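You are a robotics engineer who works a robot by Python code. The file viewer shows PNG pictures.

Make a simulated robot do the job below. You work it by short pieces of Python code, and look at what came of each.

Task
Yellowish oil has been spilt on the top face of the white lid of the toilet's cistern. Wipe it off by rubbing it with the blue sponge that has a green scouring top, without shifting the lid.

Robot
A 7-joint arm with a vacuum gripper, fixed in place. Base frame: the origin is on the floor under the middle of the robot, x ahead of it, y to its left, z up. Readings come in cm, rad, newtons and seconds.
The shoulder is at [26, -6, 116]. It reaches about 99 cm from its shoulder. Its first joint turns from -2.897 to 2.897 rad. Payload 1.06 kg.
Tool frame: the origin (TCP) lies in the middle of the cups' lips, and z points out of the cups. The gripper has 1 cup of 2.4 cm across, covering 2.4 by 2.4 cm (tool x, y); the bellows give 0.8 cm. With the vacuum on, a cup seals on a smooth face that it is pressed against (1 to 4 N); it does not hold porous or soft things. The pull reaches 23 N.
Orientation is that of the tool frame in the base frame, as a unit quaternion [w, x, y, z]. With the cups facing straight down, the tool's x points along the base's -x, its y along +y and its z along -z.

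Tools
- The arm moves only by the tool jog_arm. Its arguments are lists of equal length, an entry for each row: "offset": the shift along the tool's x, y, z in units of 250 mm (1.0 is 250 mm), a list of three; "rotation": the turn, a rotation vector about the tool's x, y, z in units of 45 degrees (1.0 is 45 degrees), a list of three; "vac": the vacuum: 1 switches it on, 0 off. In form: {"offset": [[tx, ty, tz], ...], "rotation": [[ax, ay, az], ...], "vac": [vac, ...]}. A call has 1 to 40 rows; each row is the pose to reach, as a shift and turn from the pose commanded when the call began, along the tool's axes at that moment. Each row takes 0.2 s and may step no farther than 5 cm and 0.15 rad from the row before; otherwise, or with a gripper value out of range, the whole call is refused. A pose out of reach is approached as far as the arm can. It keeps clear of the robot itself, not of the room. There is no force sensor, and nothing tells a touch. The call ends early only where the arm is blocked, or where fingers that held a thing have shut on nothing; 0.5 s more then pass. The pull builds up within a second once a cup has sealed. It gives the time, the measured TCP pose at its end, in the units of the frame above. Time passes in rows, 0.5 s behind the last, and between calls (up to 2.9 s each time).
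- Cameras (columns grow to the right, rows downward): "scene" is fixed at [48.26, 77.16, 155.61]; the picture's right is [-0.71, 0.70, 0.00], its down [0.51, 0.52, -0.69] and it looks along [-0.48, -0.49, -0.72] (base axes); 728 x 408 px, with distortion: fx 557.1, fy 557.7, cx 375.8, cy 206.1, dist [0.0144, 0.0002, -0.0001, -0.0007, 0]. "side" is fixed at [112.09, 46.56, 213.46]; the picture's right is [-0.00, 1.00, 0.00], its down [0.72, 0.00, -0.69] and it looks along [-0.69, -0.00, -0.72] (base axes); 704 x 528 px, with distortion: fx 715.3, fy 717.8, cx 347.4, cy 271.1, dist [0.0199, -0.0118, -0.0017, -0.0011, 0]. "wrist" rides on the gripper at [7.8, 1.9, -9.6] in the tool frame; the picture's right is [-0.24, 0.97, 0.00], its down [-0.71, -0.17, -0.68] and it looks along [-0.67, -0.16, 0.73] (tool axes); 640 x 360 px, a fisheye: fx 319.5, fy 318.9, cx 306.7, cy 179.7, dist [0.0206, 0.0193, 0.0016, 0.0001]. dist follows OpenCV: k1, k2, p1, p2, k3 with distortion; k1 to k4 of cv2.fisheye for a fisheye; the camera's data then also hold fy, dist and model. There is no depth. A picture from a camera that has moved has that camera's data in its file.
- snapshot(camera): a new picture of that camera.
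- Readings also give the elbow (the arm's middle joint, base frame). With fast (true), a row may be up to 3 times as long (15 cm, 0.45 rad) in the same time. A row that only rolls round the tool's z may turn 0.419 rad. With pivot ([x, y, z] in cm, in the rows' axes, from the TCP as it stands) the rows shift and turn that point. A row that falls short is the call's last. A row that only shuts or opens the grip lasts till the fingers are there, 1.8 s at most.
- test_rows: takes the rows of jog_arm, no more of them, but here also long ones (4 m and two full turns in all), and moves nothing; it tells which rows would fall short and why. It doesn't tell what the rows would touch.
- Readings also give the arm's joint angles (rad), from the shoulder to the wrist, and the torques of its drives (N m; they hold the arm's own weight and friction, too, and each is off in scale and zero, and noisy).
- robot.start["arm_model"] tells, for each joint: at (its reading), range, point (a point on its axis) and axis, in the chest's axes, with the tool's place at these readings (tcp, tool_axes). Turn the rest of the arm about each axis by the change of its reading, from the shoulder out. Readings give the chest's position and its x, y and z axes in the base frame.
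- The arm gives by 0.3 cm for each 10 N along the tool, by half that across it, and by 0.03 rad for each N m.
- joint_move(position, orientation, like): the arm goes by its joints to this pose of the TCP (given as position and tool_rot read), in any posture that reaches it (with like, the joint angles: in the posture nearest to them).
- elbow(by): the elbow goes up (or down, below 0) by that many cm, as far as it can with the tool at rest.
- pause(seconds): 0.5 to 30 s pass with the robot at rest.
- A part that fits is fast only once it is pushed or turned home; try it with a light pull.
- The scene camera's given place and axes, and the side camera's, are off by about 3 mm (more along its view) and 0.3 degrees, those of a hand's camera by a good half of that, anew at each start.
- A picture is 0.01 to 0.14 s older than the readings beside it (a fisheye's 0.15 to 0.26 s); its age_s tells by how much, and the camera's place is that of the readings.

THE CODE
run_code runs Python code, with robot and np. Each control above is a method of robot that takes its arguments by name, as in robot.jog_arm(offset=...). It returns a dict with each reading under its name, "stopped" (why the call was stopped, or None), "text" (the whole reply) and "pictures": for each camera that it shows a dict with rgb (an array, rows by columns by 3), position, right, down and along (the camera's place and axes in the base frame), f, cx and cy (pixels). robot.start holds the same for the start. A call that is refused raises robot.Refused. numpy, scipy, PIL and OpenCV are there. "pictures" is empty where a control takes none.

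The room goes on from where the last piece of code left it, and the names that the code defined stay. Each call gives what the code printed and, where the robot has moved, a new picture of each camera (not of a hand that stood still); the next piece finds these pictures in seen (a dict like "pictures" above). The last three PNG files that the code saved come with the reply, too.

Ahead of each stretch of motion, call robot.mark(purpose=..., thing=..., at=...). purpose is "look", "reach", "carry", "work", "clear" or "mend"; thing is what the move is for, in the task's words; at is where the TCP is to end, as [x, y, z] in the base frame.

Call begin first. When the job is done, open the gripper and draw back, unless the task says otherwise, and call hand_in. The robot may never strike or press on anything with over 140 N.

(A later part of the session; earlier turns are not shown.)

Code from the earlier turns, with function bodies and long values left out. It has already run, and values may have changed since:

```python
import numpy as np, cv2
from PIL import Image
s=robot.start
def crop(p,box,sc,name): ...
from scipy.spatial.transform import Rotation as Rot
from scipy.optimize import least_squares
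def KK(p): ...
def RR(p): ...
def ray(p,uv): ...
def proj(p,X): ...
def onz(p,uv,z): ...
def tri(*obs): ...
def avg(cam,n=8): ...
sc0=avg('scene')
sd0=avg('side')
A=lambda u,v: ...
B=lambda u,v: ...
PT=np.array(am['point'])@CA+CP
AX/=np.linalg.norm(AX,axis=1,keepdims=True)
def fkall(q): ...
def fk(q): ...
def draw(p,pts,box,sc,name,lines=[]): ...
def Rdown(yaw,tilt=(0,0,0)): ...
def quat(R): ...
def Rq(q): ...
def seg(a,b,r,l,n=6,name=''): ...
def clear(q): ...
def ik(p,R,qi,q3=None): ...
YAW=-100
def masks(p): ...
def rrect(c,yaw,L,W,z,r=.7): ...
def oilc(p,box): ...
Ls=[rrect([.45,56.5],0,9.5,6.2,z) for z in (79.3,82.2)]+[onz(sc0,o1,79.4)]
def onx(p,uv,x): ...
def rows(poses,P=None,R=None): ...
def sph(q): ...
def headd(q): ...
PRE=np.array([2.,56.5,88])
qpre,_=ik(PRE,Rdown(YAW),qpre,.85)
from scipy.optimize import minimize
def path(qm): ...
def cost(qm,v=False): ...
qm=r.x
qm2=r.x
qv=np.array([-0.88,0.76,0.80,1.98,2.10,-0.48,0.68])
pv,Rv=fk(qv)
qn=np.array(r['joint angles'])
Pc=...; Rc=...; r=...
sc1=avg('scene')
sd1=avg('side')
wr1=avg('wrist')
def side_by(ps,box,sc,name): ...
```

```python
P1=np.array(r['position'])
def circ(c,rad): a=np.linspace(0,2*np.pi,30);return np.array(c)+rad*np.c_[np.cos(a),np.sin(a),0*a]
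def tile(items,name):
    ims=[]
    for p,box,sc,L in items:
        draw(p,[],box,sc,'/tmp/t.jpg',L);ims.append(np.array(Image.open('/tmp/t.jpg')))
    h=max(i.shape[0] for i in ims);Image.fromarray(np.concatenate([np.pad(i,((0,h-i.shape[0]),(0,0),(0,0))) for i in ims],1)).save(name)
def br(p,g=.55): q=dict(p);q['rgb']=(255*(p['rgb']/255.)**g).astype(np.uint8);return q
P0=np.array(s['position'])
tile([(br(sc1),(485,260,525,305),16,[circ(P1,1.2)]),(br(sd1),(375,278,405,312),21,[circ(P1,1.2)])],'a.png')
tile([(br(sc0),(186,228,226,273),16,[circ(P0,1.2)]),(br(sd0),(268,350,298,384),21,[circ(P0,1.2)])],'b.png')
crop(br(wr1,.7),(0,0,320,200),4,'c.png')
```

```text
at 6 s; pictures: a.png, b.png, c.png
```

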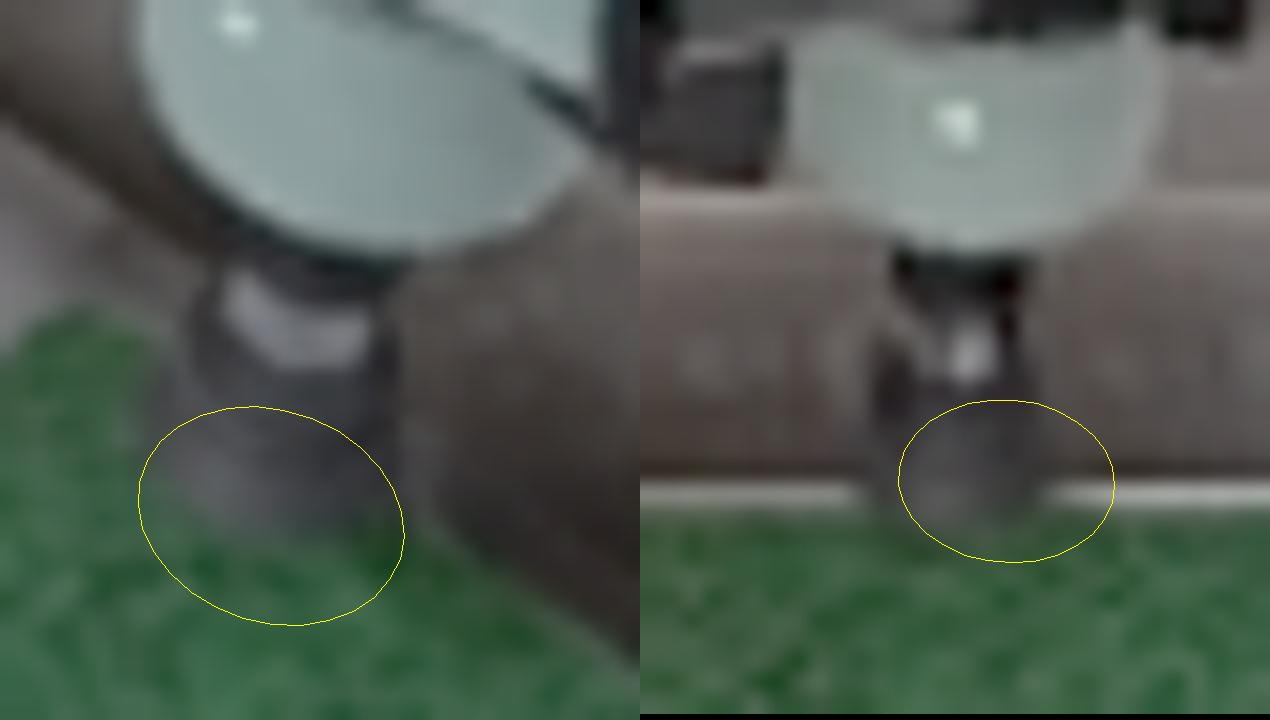

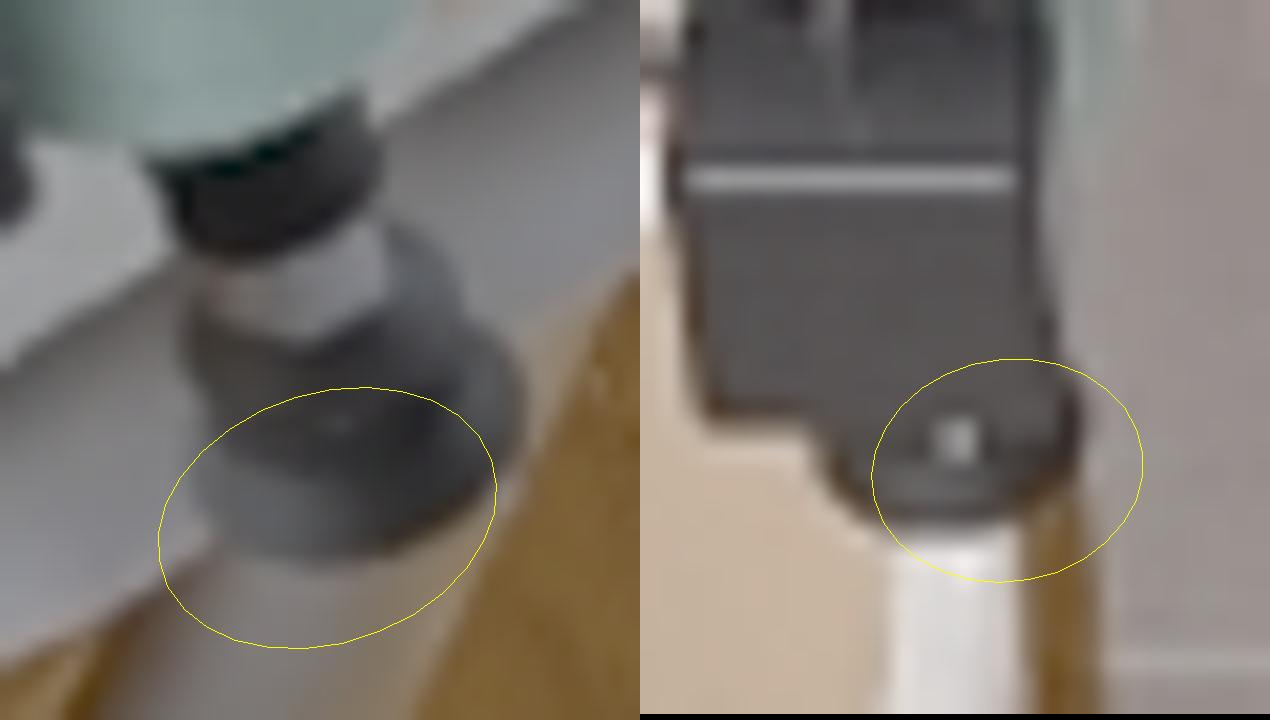

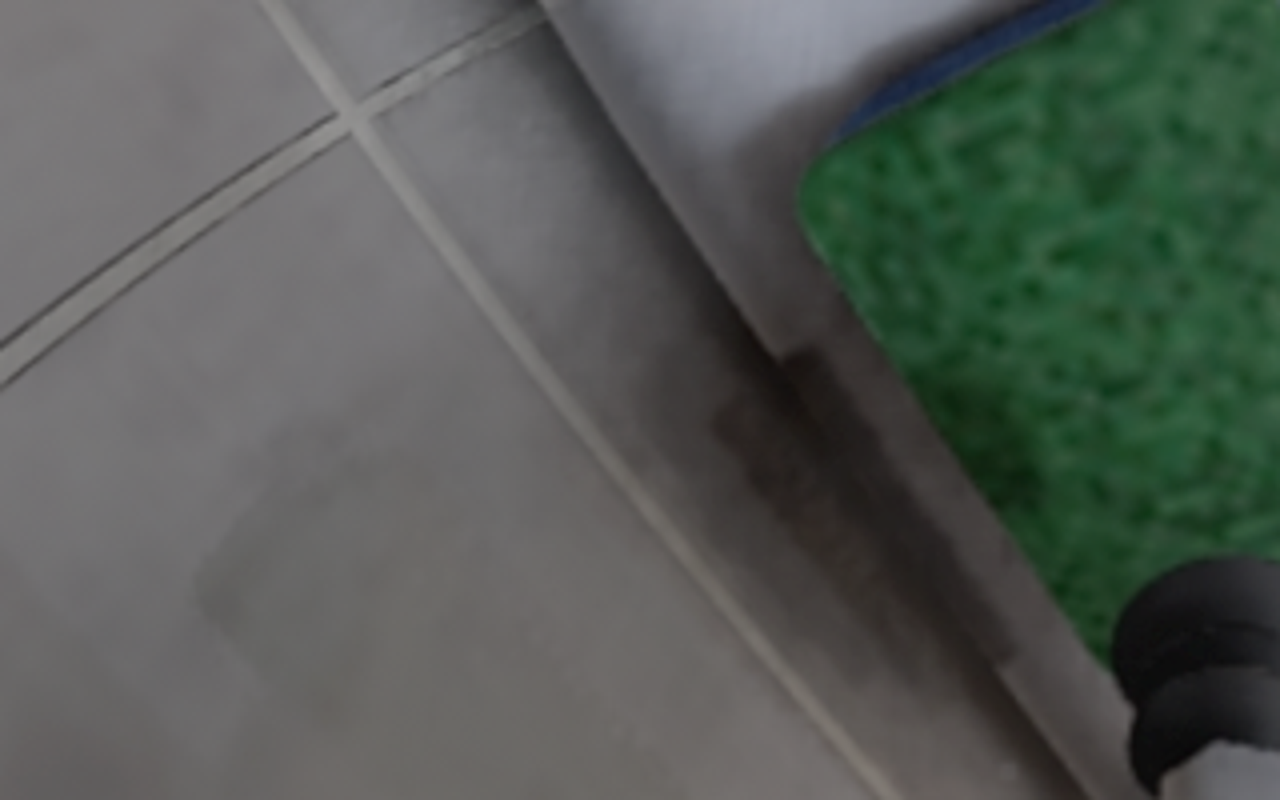

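```python
def adj(p,d):
    q=dict(p);R=RR(p);q['position']=np.array(p['position'])+d[:3]@R;R=Rot.from_rotvec(d[3:6]).as_matrix()@R;q['right'],q['down'],q['along']=R;return q
def px(box0,sc,pts): return np.array(box0)+(np.array(pts,float)+.5)/sc-.5
cupobs=[(0,P1,proj(sc1,P1)[0]+[0,-4.9]),(1,P1,proj(sd1,P1)[0]+[-2.3,-1.4]),(0,P0,proj(sc0,P0)[0]+[2.05,-5]),(1,P0,proj(sd0,P0)[0]+[-2.85,-2.3])]
sil=[px((385,250),8,[(700,350),(780,270),(838,231),(930,285),(1050,370),(1170,453),(1222,510),(1195,585),(1120,675),(1060,742),(1015,772),(930,715),(800,615),(690,532),(640,480),(650,410)]),
     px((310,290),11,[(720,132),(880,131),(1050,130),(1102,170),(1112,280),(1112,400),(1060,436),(880,438),(730,438),(673,390),(672,280),(670,180)]),
     px((180,0),4,[(76,200),(130,305),(240,465),(340,610),(660,608),(740,582),(779,535),(745,410),(680,250),(610,85),(575,5),(300,10),(200,60),(140,105)])]
cupw=px((180,0),4,[(391,650),(420,592),(510,557),(600,587),(641,655)])
oil=[px((350,230),7,np.array([(1120,335),(1165,278),(1230,230),(1300,277),(1360,313),(1384,355),(1355,400),(1300,419),(1250,424),(1190,385)])-[770,0]),
     px((292,295),10,np.array([(1070,330),(1090,287),(1170,283),(1255,274),(1305,300),(1318,335),(1290,392),(1245,426),(1170,428),(1095,436),(1075,400)])-[780,0]),
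     px((180,0),4,[(768,790),(790,755),(850,727),(920,727),(970,737),(990,785),(1008,838),(950,868),(870,890),(808,898),(790,855)])]
drop=[px((350,230),7,(1028-770,255)),px((292,295),10,(953-780,422)),px((180,0),4,(998,924))]
til=[A(1187,447),B(1010,56),px((0,0),4,(352,118))]
def pdist(poly,pts):
    c=poly.astype(np.float64);a=c;b=np.roll(c,-1,0);out=[]
    for u in pts:
        e=b-a;t=np.clip(((u-a)*e).sum(1)/np.maximum((e*e).sum(1),1e-12),0,1);d=np.linalg.norm(a+e*t[:,None]-u,axis=1).min()
        out.append(d*(1 if cv2.pointPolygonTest(c.astype(np.float32),tuple(map(float,u)),False)<0 else -1))
    return np.array(out)
def hull(uv): return uv[cv2.convexHull(uv.astype(np.float32),returnPoints=False).ravel()]
from scipy.interpolate import splprep,splev
tck,_=splprep(np.r_[oil[0],oil[0][:1]].T,s=0,per=1);oilS=np.array(splev(np.linspace(0,1,60)[:-1],tck)).T
def onpl(p,uv,z,sy):
    d=ray(p,uv);o=np.array(p['position']);n=np.array([0,-sy,1]);return o+d*(((np.array([0,43,z])-o)@n)/(d@n))[:,None]
def res(x):
    C=[adj(p,x[6*i:6*i+6]) for i,p in enumerate((sc1,sd1,wr1))];e=[]
    for i,k in enumerate((1,1,.6)): e+=list(x[6*i:6*i+6]/(k*np.array([.3,.3,.5,.005,.005,.005])))
    for i,X,u in cupobs: e+=list((proj(C[i],X)[0]-u)/.7)
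    e+=list(pdist(hull(proj(C[2],circ(P1,1.2))),cupw)/2)
    cx,cy,yw,L,W,zt,zb,rr=x[18:26];S=np.r_[rrect([cx,cy],yw,L,W,zt,rr),rrect([cx,cy],yw,L,W,zb,rr)]
    for i in range(3): e+=list(pdist(hull(proj(C[i],S)),sil[i])/(.5,.4,.8)[i])
    O=onpl(C[0],oilS,x[26],x[27])
    for i in (1,2): e+=list(pdist(proj(C[i],O),oil[i])/(0,.5,1.)[i])
    for i in range(3): e+=list((proj(C[i],x[28:31])[0]-drop[i])/.7)+list((proj(C[i],x[31:34])[0]-til[i])/.6)
    return np.array(e)
x0=np.r_[np.zeros(18),1,56.7,0,9.5,6.2,82.8,80,.7,80,0,6,36,79,-6.7,65,83]
f=least_squares(res,x0,x_scale=np.r_[[.3,.3,.3,.005,.005,.005]*3,np.ones(16)*.3]);x=f.x;sd=np.sqrt(np.diag(np.linalg.inv(f.jac.T@f.jac)))
print(f.cost,len(f.fun));print(x[:18].reshape(3,6));print(x[18:26],sd[18:26]);print(x[26:],sd[26:])
DC=dict(scene=x[:6],side=x[6:12],wrist=x[12:18]);C=[adj(p,x[6*i:6*i+6]) for i,p in enumerate((sc1,sd1,wr1))]
O=onpl(C[0],oilS,x[26],x[27]);print(O.min(0),O.max(0));SP=x[18:26].copy()
print('button',tri((C[0],A(605,603)),(C[1],B(752,443)),(C[2],px((180,0),4,(1047,198)))))
print('lid left edge',onz(C[1],px((292,295),10,[(85,230),(70,400),(60,550),(110,150),(250,80),(500,60)]),78.5))
print('lid left edge',onz(C[0],px((350,230),7,[(45,420),(80,330),(150,265),(300,150),(400,75),(500,35)]),78.5))
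print('lid left edge',onz(C[2],px((180,0),4,[(700,1018),(850,985),(1050,932),(1200,860),(1290,700),(1312,400)]),79))
```

```text
16.318304914642834 107
[[-0.114  0.287 -0.39   0.004 -0.    -0.001]
 [ 0.088  0.109 -0.021  0.001 -0.003  0.004]
 [-0.017 -0.189  0.182 -0.001 -0.     0.001]]
[ 1.467 57.082  0.015  9.505  6.472 82.635 80.092  0.945] [0.067 0.076 0.006 0.058 0.058 0.143 0.148 0.08 ]
[79.841  0.082  6.698 37.534 79.472 -6.407 65.479 82.686] [0.137 0.02  0.096 0.146 0.179 0.303 0.085 0.395]
[ 2.622 40.306 79.619] [ 7.183 46.231 80.108]
button (array([ 9.75, 56.  , 81.28]), [array([0. , 0.2]), array([0.1, 0. ]), array([-0.1,  0.9])])
lid left edge [[-0.029 35.137 78.5  ]
 [ 5.246 35.042 78.5  ]
 [ 9.721 35.039 78.5  ]
 [-2.593 35.626 78.5  ]
 [-4.904 39.007 78.5  ]
 [-5.616 45.236 78.5  ]]
lid left edge [[13.341 36.878 78.5  ]
 [10.933 35.56  78.5  ]
 [ 8.352 35.352 78.5  ]
 [ 3.13  35.433 78.5  ]
 [-0.464 35.527 78.5  ]
 [-3.293 36.431 78.5  ]]
lid left edge [[-1.337 36.199 79.   ]
 [ 2.666 35.953 79.   ]
 [ 7.998 35.822 79.   ]
 [12.078 36.96  79.   ]
 [14.335 41.81  79.   ]
 [14.806 49.598 79.   ]]
at 6 s; pictures: none, as the robot has not moved
```

```python
LOG=[r]
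def jac(q):
    F=fkall(q);p,_=fk(q);J=np.zeros((6,7))
    for i in range(7):
        a=F[i][0]@AX[i];o=F[i][0]@PT[i]+F[i][1];J[:3,i]=np.cross(a,(p-o)/100);J[3:,i]=a
    return J
def go(poses):
    global Pc,Rc
    r=robot.jog_arm(**rows(poses));LOG.append(r)
    print(r['text'])
    Pc=np.array(poses[-1][0],float);Rc=poses[-1][1]
    print('err',np.array(r['position'])-Pc,'rot',Rot.from_matrix(Rq(r['tool_rot'])@Rc.T).as_rotvec(),clear(np.array(r['joint angles'])))
    return r
RD=Rdown(YAW)
robot.mark(purpose="reach",thing="blue sponge with the green scouring top",at=[1.42,57.06,81.6])
r=go([((1.8,56.7,87),RD),((1.55,56.95,85.3),RD),((1.42,57.06,83.8),RD),((1.42,57.06,82.9),RD),((1.42,57.06,82.3),RD),((1.42,57.06,81.9),RD),((1.42,57.06,81.6),RD)])
print(jac(np.array(r['joint angles']))[:3])
```

```text
clock: 7.8
position: [1.43, 57.18, 81.7]
tool_rot: [-0.001, 0.765, 0.644, -0.001]
joint angles: [-1.497, 1.442, 0.82, 1.028, 2.136, -1.028, 0.916]
joint torques: [0.93, -26.06, 6.86, -1.34, 0.51, 0.12, 0.17]
elbow: [26.28, 35.26, 118.69]
joints allow a turn about the tool's z of: [2.269, -4.014]
chest position: [26.08, 0.09, 115.91]
chest axes: [[1.0, 0.0, -0.0006], [0.0, 1.0, -0.001], [0.0006, 0.001, 1.0]]
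err [0.01 0.12 0.1 ] rot [0.    0.003 0.003] {'wall': (3.2, 'w6'), 'pole': (8.7, 'upper'), 'cart': (13.5, 'upper'), 'head': (13.6, 'elbow')}
[[ 0.631 -0.025 -0.419 -0.141 -0.148 -0.134 -0.   ]
 [ 0.245 -0.341 -0.006 -0.432 -0.089  0.146 -0.   ]
 [ 0.    -0.611  0.288 -0.16   0.059  0.001  0.   ]]
at 8 s; pictures: scene, wrist, side
```

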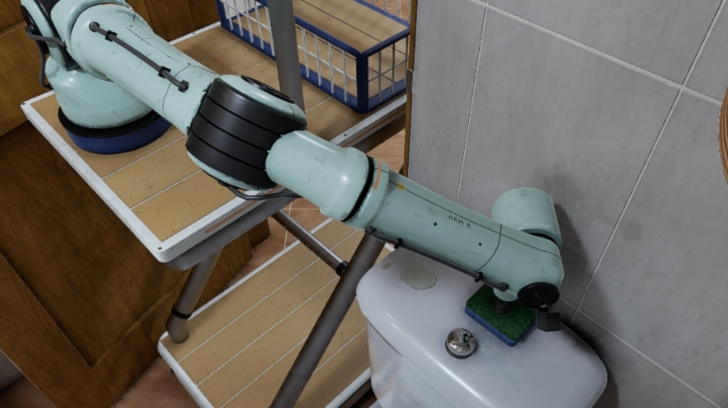

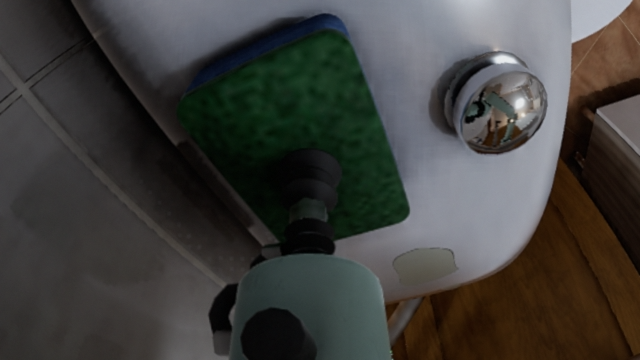

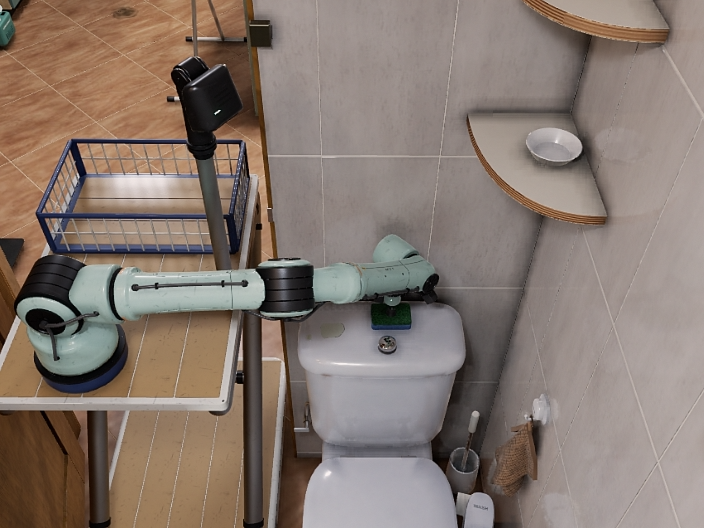

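```python
from scipy.interpolate import CubicSpline,PchipInterpolator
def curve(pts,n,R1=None):
    pts=np.array([Pc]+list(pts),float);d=np.r_[0,np.cumsum(np.linalg.norm(np.diff(pts,axis=0),axis=1))];cs=PchipInterpolator(d/d[-1],pts)
    R1=Rc if R1 is None else R1;w=Rot.from_matrix(R1@Rc.T).as_rotvec()
    t=np.linspace(0,1,n+1)[1:];u=.4*t+.6*(3*t*t-2*t**3)
    return [(cs(k),Rot.from_rotvec(w*k).as_matrix()@Rc) for k in u]
def look(n=4):
    global sc,sd_,wr
    sc=adj(avg('scene',n),DC['scene']);sd_=adj(avg('side',n),DC['side']);wr=adj(avg('wrist',n),DC['wrist'])
    crop(br(sc,.8),(345,225,555,370),6,'a.png');crop(br(sd_,.8),(290,290,430,385),9,'b.png');crop(br(wr,.7),(100,0,640,360),2,'c.png')
robot.mark(purpose="work",thing="yellowish oil on the cistern's lid, wiped with the sponge",at=[4.7,48,81.45])
r=go(curve([(1.8,54,81.52),(3.2,51,81.5),(4.7,48,81.45)],12));look()
```

```text
clock: 10.6
position: [4.78, 48.0, 81.55]
tool_rot: [0.0, 0.765, 0.644, -0.002]
joint angles: [-1.384, 1.312, 0.787, 1.449, 2.028, -0.864, 1.155]
joint torques: [1.05, -23.63, 7.19, 0.02, 0.71, -0.2, 0.2]
elbow: [30.94, 34.56, 123.73]
joints allow a turn about the tool's z of: [2.269, -4.189]
chest position: [26.08, 0.09, 115.91]
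chest axes: [[1.0, 0.0, -0.0006], [0.0, 1.0, -0.001], [0.0006, 0.001, 1.0]]
err [0.08 0.   0.1 ] rot [-0.003  0.003  0.003] {'wall': (6.6, 'w6'), 'pole': (11.5, 'upper'), 'cart': (13.5, 'upper'), 'head': (11.0, 'elbow')}
at 11 s; pictures: scene, wrist, side, a.png, b.png, c.png
```

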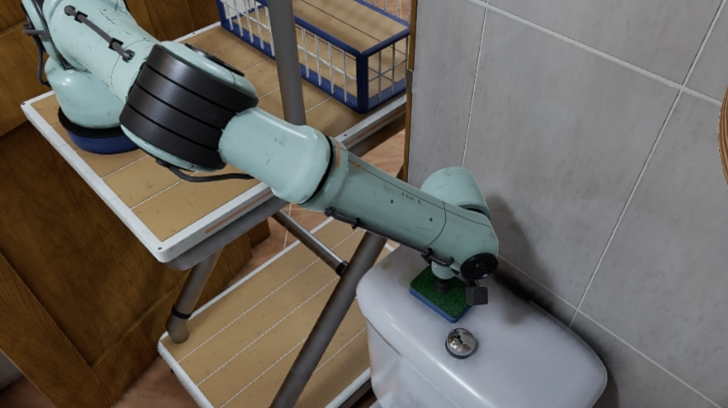

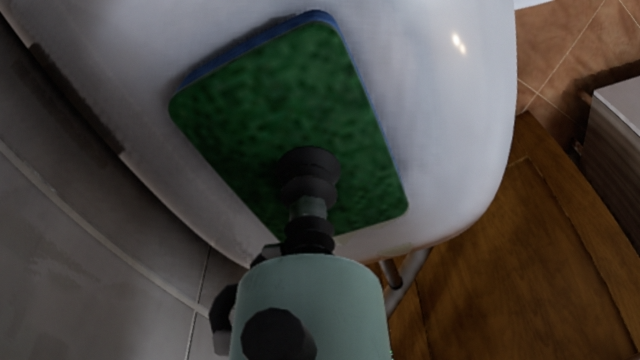

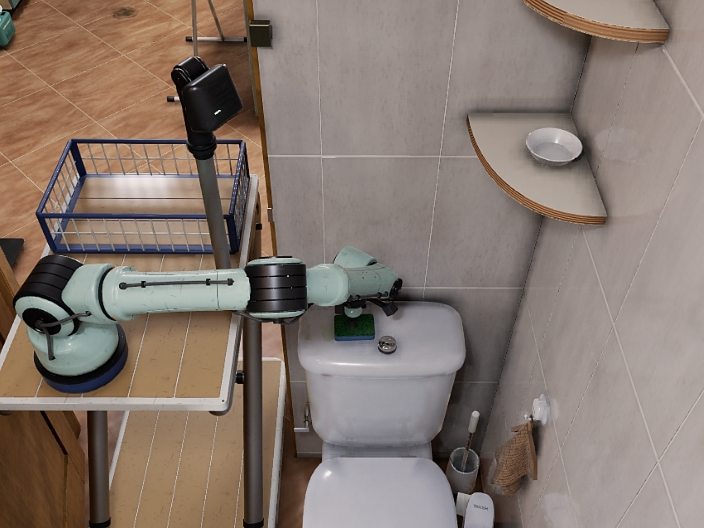

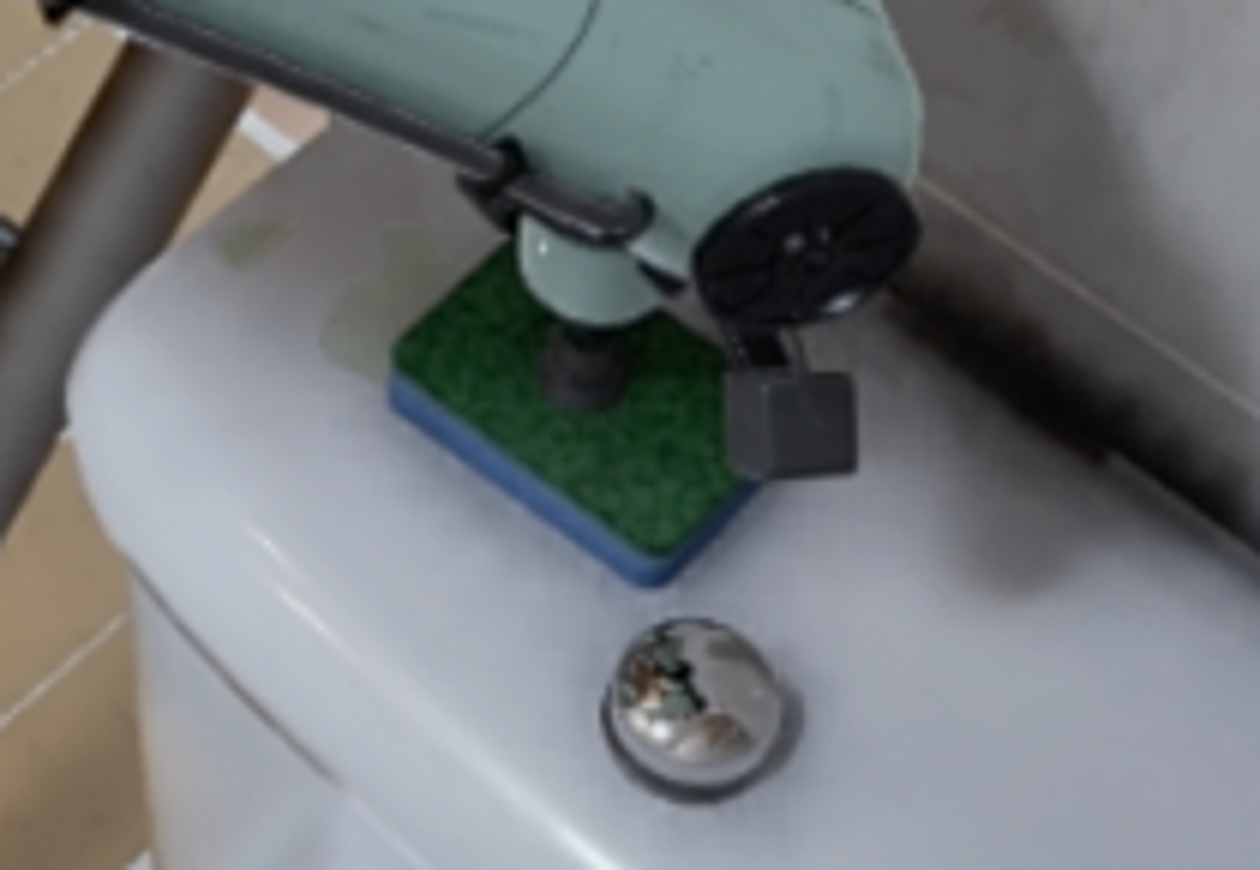

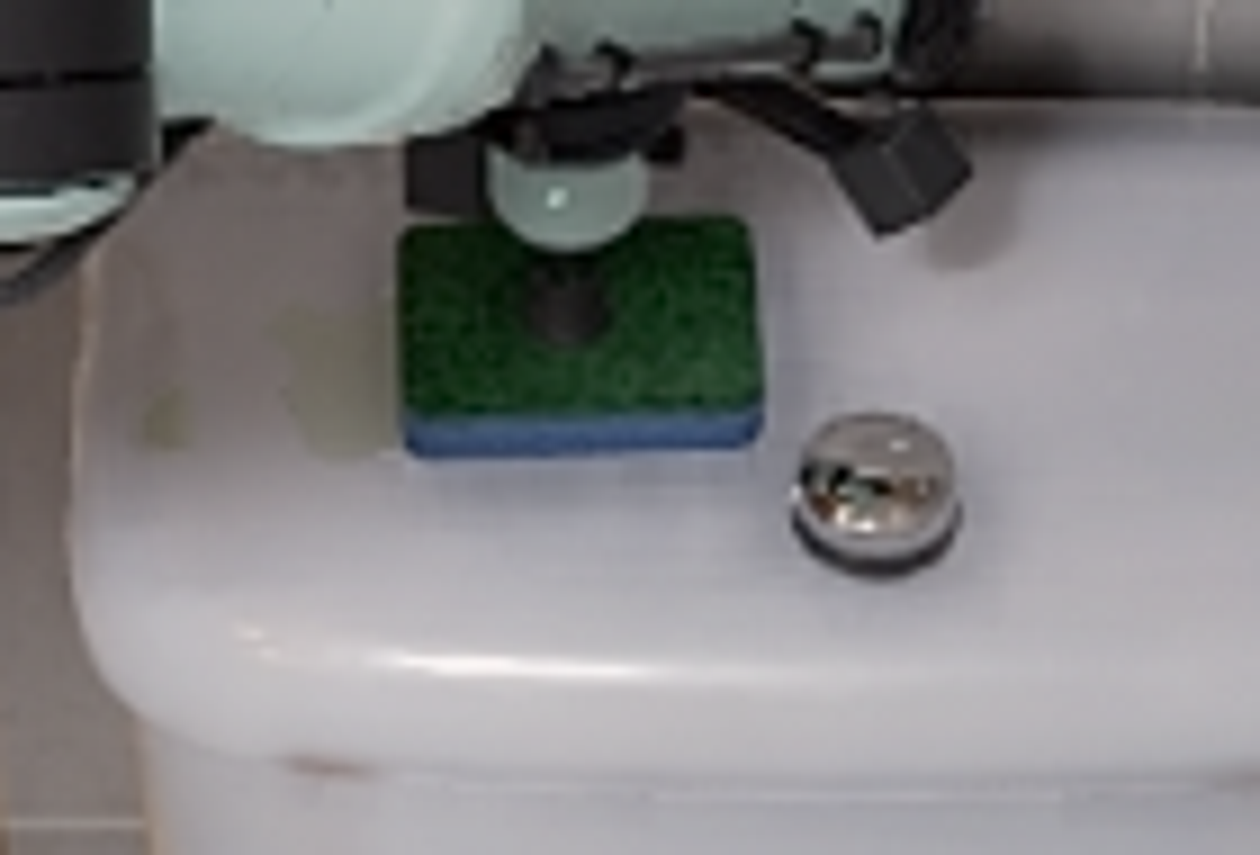

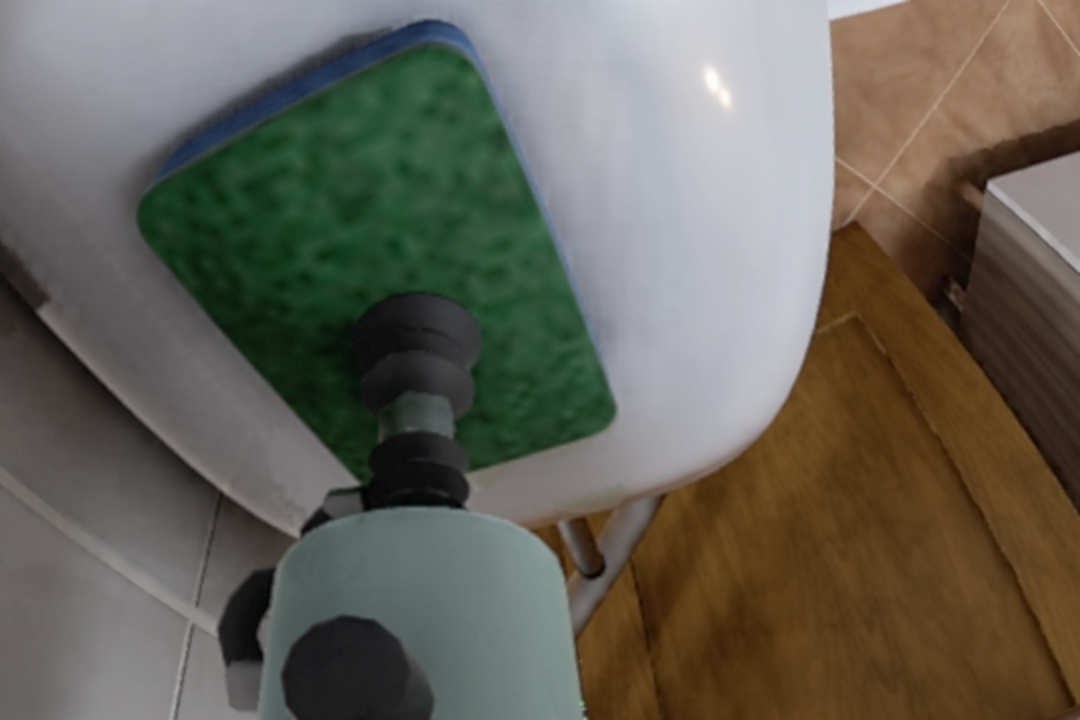

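```python
from scipy.ndimage import gaussian_filter,map_coordinates
def lidz(X,Y): return np.interp(Y,[34,35.3,36.3,37.5,40,43,48,56,70],[77,78.6,79.2,79.45,79.65,79.8,79.95,80.1,79.8])
GX,GY=np.meshgrid(np.arange(-6,16,.04),np.arange(34,62,.04),indexing='ij')
def top(p):
    uv=proj(p,np.c_[GX.ravel(),GY.ravel(),lidz(GX,GY).ravel()]).reshape(*GX.shape,2).astype(np.float32)
    return cv2.remap(p['rgb'].astype(np.float32),uv[...,0],uv[...,1],cv2.INTER_CUBIC)
def grid(im):
    im=np.ascontiguousarray(im)
    for y in range(35,62,5): cv2.line(im,(int((y-34)/.04),0),(int((y-34)/.04),12),(255,0,0),1);cv2.putText(im,str(y),(int((y-34)/.04)-10,26),0,.45,(255,0,0),1)
    for x_ in range(-5,16,5): cv2.line(im,(0,int((x_+6)/.04)),(12,int((x_+6)/.04)),(255,0,0),1);cv2.putText(im,str(x_),(0,int((x_+6)/.04)+14),0,.45,(255,0,0),1)
    return im
def chroma(p):
    t=gaussian_filter(top(p),(3,3,0)).clip(1);l=np.log(t);c=l[...,1]-.45*l[...,0]-.55*l[...,2];c-=np.median(c[300:480,100:400])
    return grid(np.repeat((90+c*2500).clip(0,255).astype(np.uint8)[...,None],3,2))
def tops(name='a.png'):
    g=lambda p:grid((255*(top(p).clip(0,255)/255)**.7).astype(np.uint8))
    Image.fromarray(np.r_[np.concatenate([g(sc),g(sd_)],1),np.concatenate([chroma(sc),chroma(sd_)],1)]).save(name)
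sc=adj(avg('scene',12),DC['scene']);sd_=adj(avg('side',12),DC['side']);tops()
w0=C[2];wa=adj(LOG[1]['pictures']['wrist'],DC['wrist'])
side_by([br(w0),br(wa),br(wr)],(270,130,350,265),6,'b.png')
for d in (0,.2,.4,.6,.8): print(d,(proj(w0,circ(P1+[0,0,d],1.2))[:,1].min()-130+.5)*6)
```

```text
Traceback (most recent call last):
  File "code15", line 20, in <module>
    w0=C[2];wa=adj(LOG[1]['pictures']['wrist'],DC['wrist'])
                   ~~~~~~~~~~~~~~~~~~^^^^^^^^^
KeyError: 'wrist'
at 11 s; pictures: a.png
```

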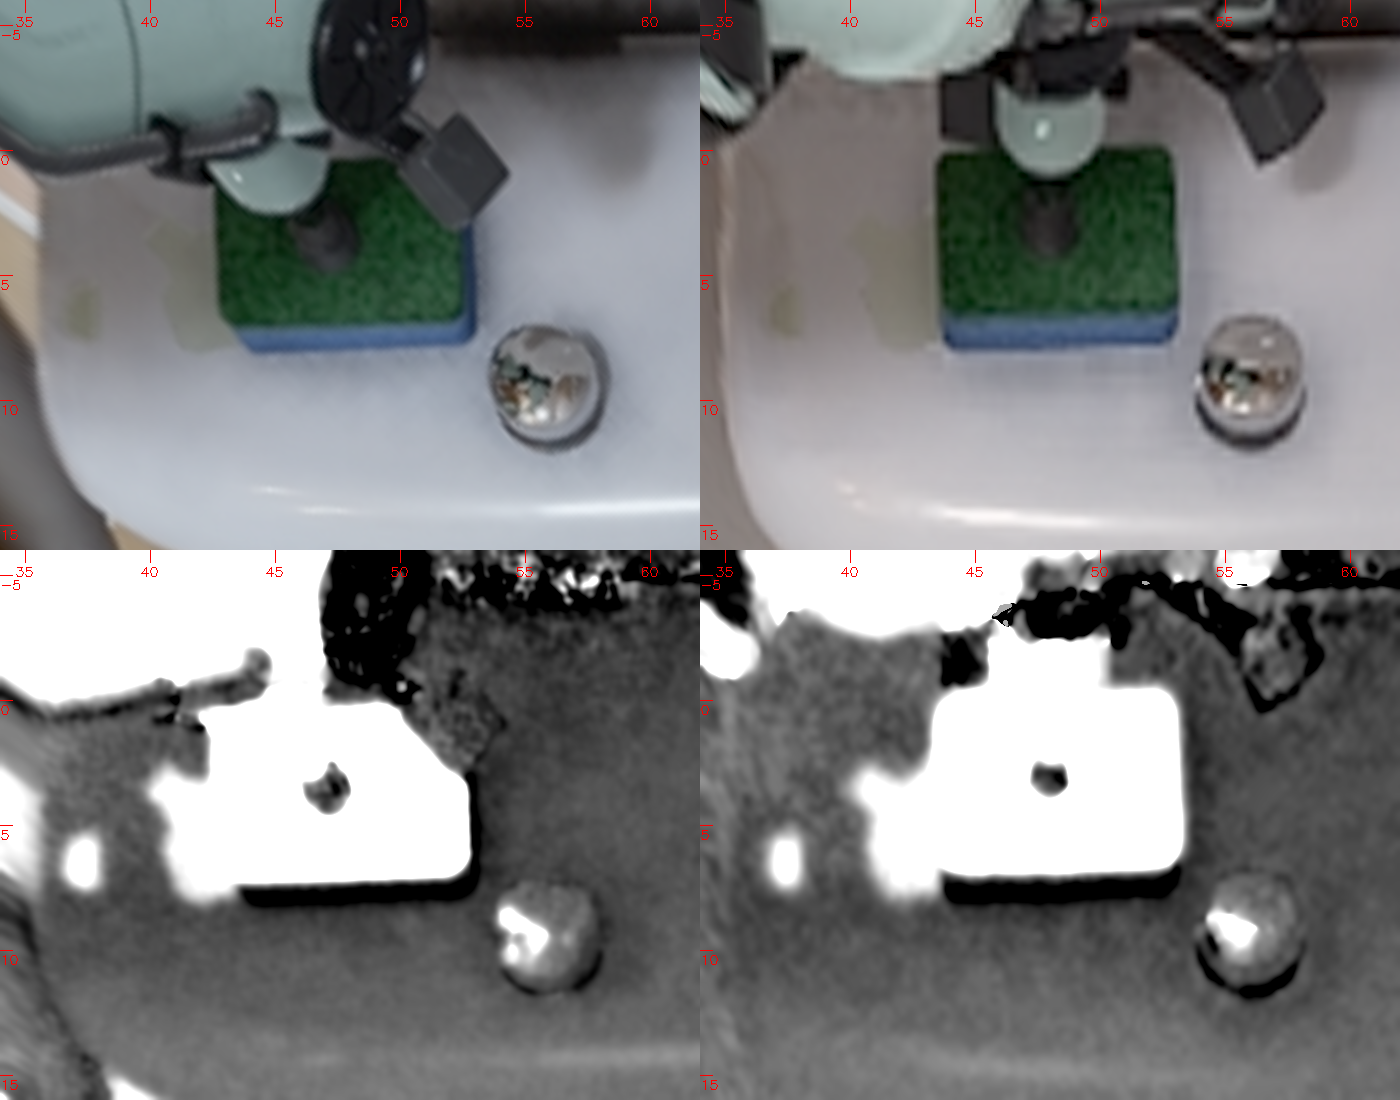

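```python
w0=C[2]
side_by([br(w0),br(wr)],(270,130,350,265),6,'b.png')
VT=[proj(w0,circ(P1+[0,0,d],1.2))[:,1].min() for d in (0,.2,.4,.6,.8,1.)];print(np.round(VT,1))
def bell(w):
    a=w['rgb'][130:160,302:314].astype(float).mean(1);g=a[:,1]-(a[:,0]+a[:,2])/2;h=g[:6].mean()/2;i=np.argmax(g<h);v=130+i-1+(g[i-1]-h)/(g[i-1]-g[i]);return round(v,1),round(np.interp(v,VT,[0,.2,.4,.6,.8,1.]),2)
print(bell(w0),bell(wr))
```

```text
[138.8 142.  145.4 148.8 152.3 156. ]
(np.float64(138.0), np.float64(0.0)) (np.float64(145.4), np.float64(0.4))
at 11 s; pictures: b.png
```

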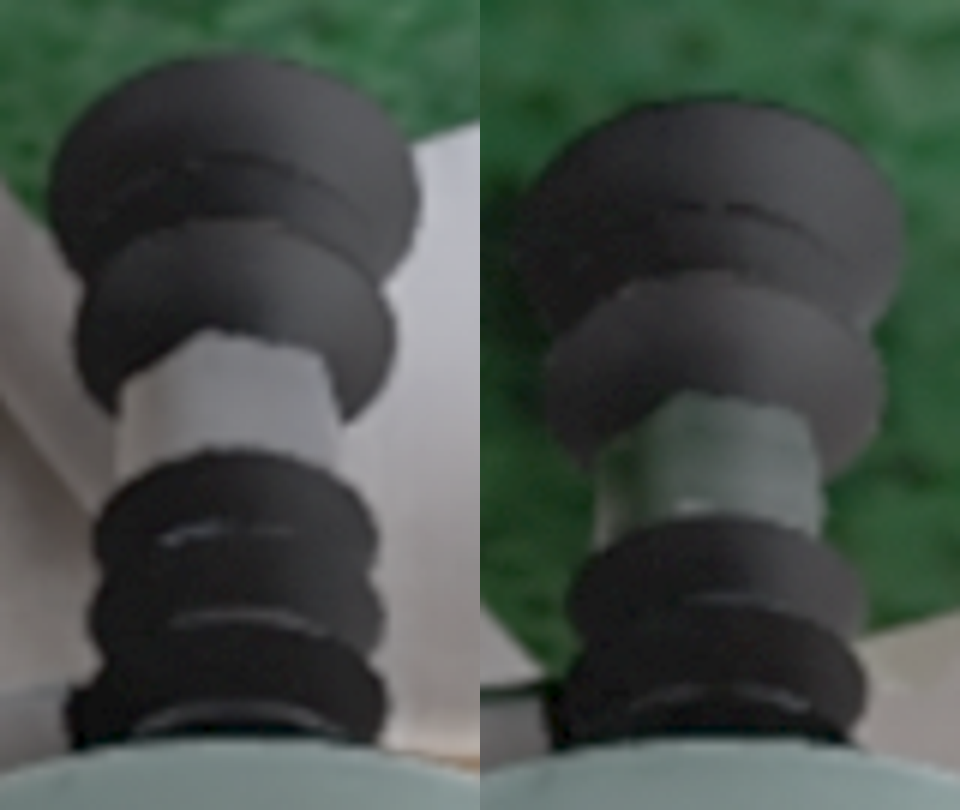

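```python
robot.mark(purpose="work",thing="yellowish oil on the cistern's lid, wiped with the sponge",at=[5.5,39.8,80.5])
r=go(curve([(5.2,46,81.0),(5.4,43,80.72),(5.5,39.8,80.5)],10,Rdown(YAW,(3,0,0))));look();print(bell(wr))
```

```text
clock: 13.1
position: [5.53, 39.85, 80.82]
tool_rot: [-0.02, 0.766, 0.643, 0.014]
joint angles: [-1.407, 1.211, 0.712, 1.733, 1.862, -0.696, 1.464]
joint torques: [-0.46, -19.76, 5.45, 3.02, 0.74, -0.22, 0.25]
elbow: [29.94, 33.63, 127.93]
joints allow a turn about the tool's z of: [2.269, -4.538]
chest position: [26.08, 0.08, 115.91]
chest axes: [[1.0, 0.0, -0.0006], [0.0, 1.0, -0.001], [0.0006, 0.001, 1.0]]
err [0.03 0.05 0.32] rot [-0.004  0.004  0.   ] {'wall': (7.7, 'w6'), 'pole': (11.0, 'upper'), 'cart': (10.7, 'box'), 'head': (7.4, 'elbow')}
(np.float64(148.2), np.float64(0.57))
at 13 s; pictures: scene, wrist, side, a.png, b.png, c.png
```

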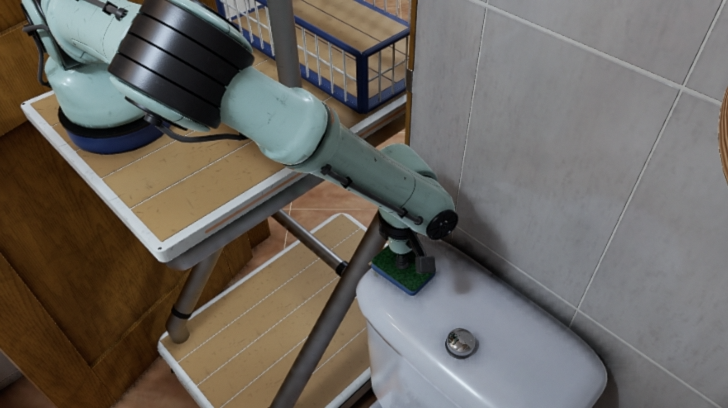

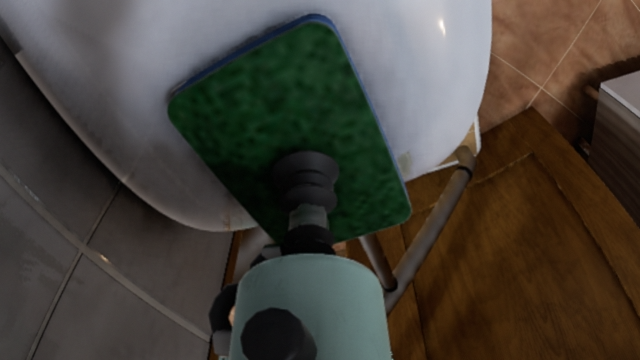

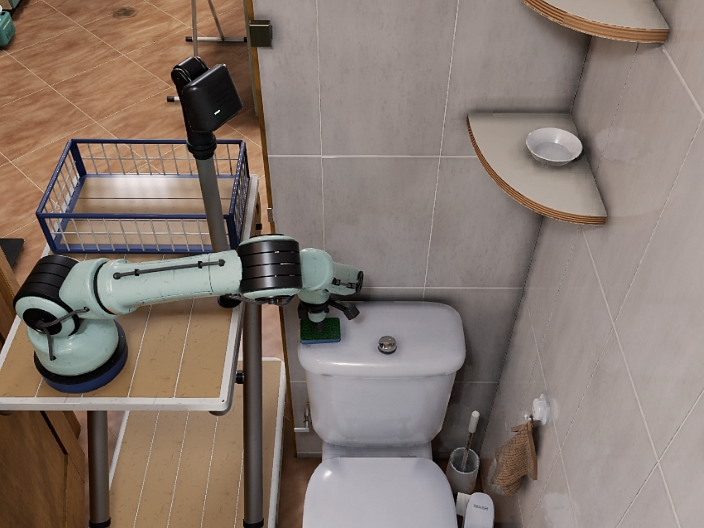

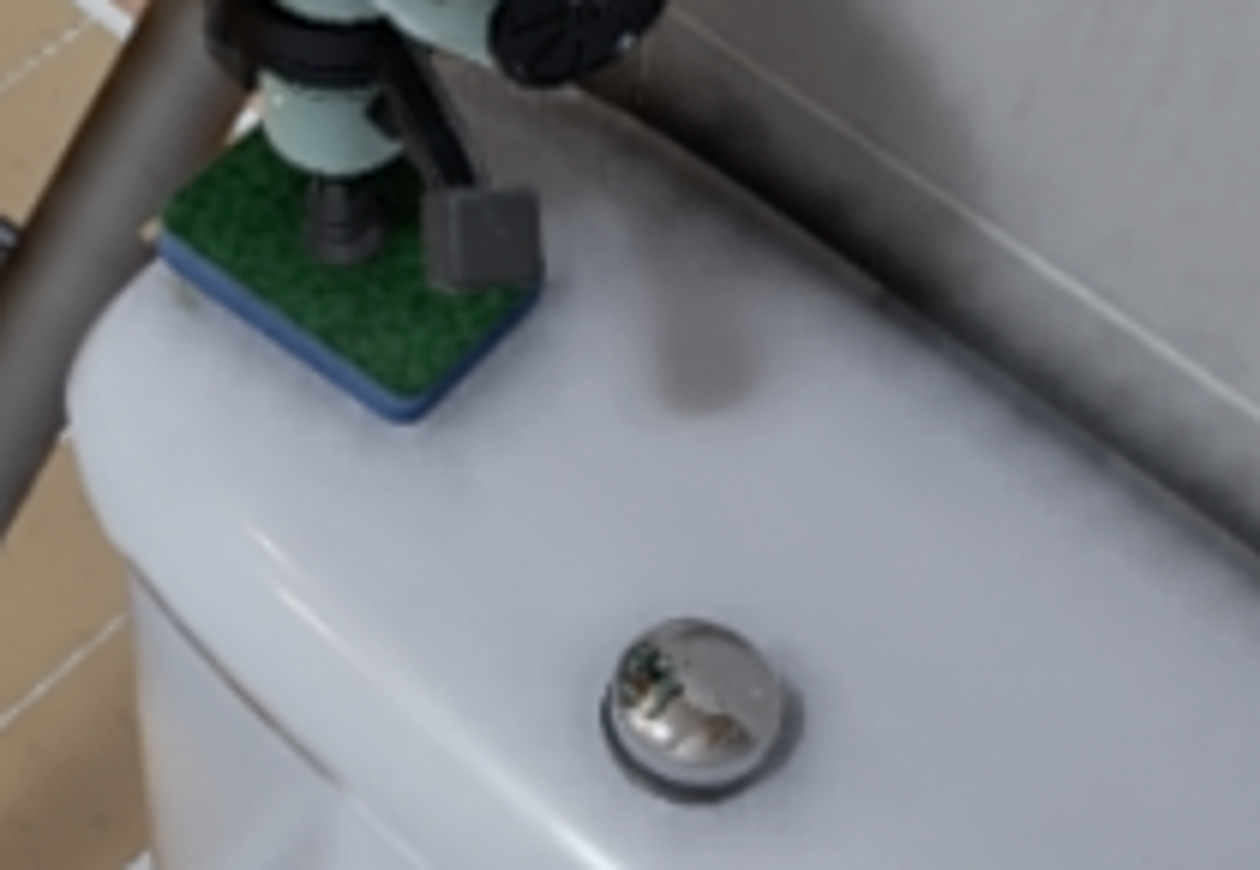

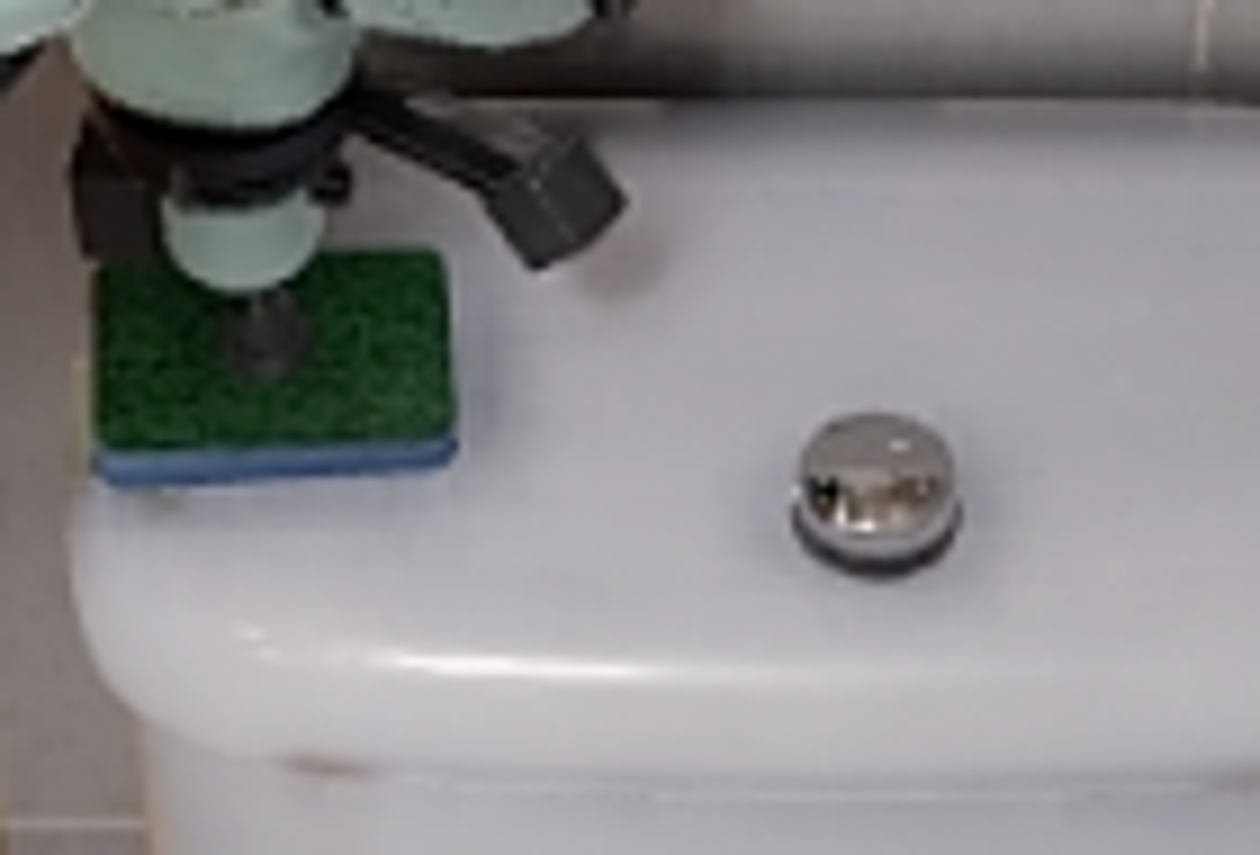

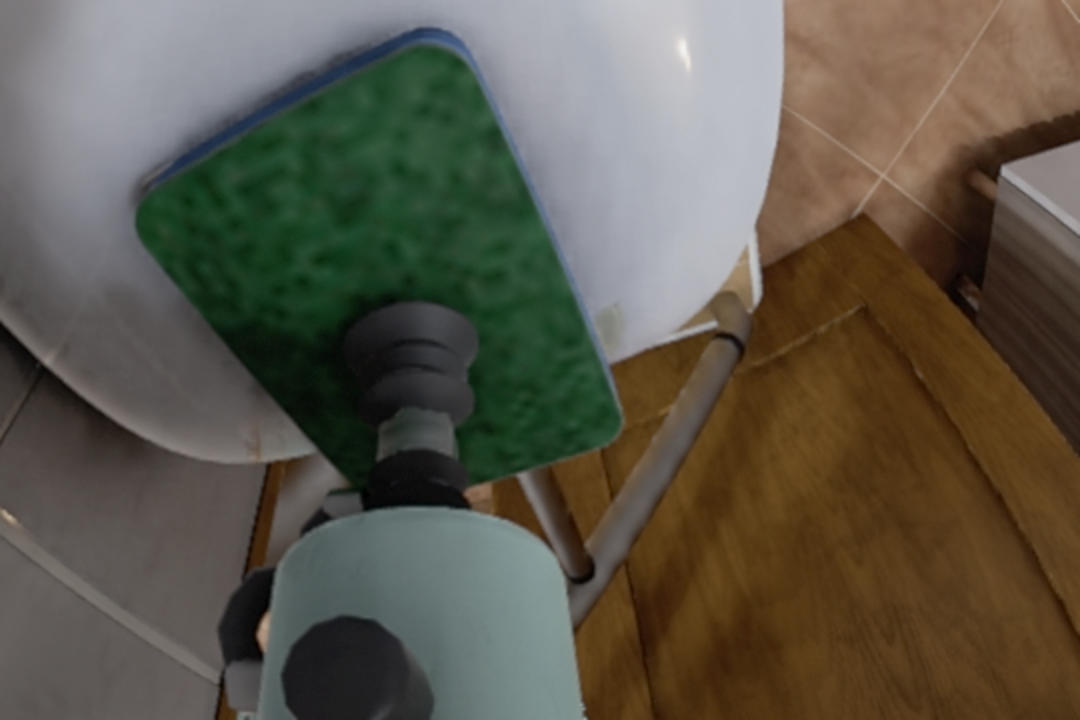

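```python
print(tri((sc,px((345,225),6,(183,295))),(sd_,px((290,290),9,(167,497))),(wr,px((100,0),2,(608,326)))))
def zc(x_,y): return np.interp(y,[38,39.8,43,46,48,52,57],[80.4,80.55,80.8,81.0,81.1,81.3,81.5])-0.03*max(0,x_-5.5)
def rub(pts,v=5.5,tl=([39.8,48,55],[3,1,0])):
    pts=np.array([Pc[:2]]+list(pts),float);d=np.r_[0,np.cumsum(np.linalg.norm(np.diff(pts,axis=0),axis=1))];cs=PchipInterpolator(d,pts)
    n=int(np.ceil(d[-1]/v/.2))+2;w=np.ones(n);w[[0,-1]]=.35;w[[1,-2]]=.7;u=np.cumsum(w)/w.sum()*d[-1]
    return [((*cs(k),zc(*cs(k))),Rdown(YAW,(np.interp(cs(k)[1],*tl),0,0))) for k in u]
ps=rub([(6.9,39.6),(8.1,40),(8,42.5),(6.4,44.8),(4.5,43.5),(4.1,40.3),(5.8,39.6),(7.8,40),(7.3,43),(5.5,47),(3.6,51)]);print(len(ps))
robot.mark(purpose="work",thing="yellowish oil on the cistern's lid, wiped with the sponge",at=[3.6,51,81.25])
r=go(ps);look(12);print(bell(wr));tops('b.png')
```

```text
(array([ 9.2 , 37.47, 79.55]), [array([ 1. , -0.1]), array([-0.3,  0.3]), array([1.8, 0.8])])
29
clock: 19.2
position: [3.7, 50.91, 81.23]
tool_rot: [-0.004, 0.766, 0.643, 0.0]
joint angles: [-1.419, 1.353, 0.787, 1.328, 2.063, -0.899, 1.086]
joint torques: [0.75, -25.26, 7.24, -1.12, 0.44, 0.4, 0.2]
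elbow: [29.61, 34.74, 122.36]
joints allow a turn about the tool's z of: [2.269, -4.189]
chest position: [26.09, 0.07, 115.91]
chest axes: [[1.0, 0.0, -0.0007], [0.0, 1.0, -0.0009], [0.0007, 0.0009, 1.0]]
err [ 0.1  -0.09 -0.02] rot [-0.004  0.005  0.   ] {'wall': (5.4, 'w6'), 'pole': (10.6, 'upper'), 'cart': (13.5, 'upper'), 'head': (11.7, 'elbow')}
(np.float64(148.8), np.float64(0.6))
at 19 s; pictures: scene, wrist, side, a.png, c.png, b.png
```

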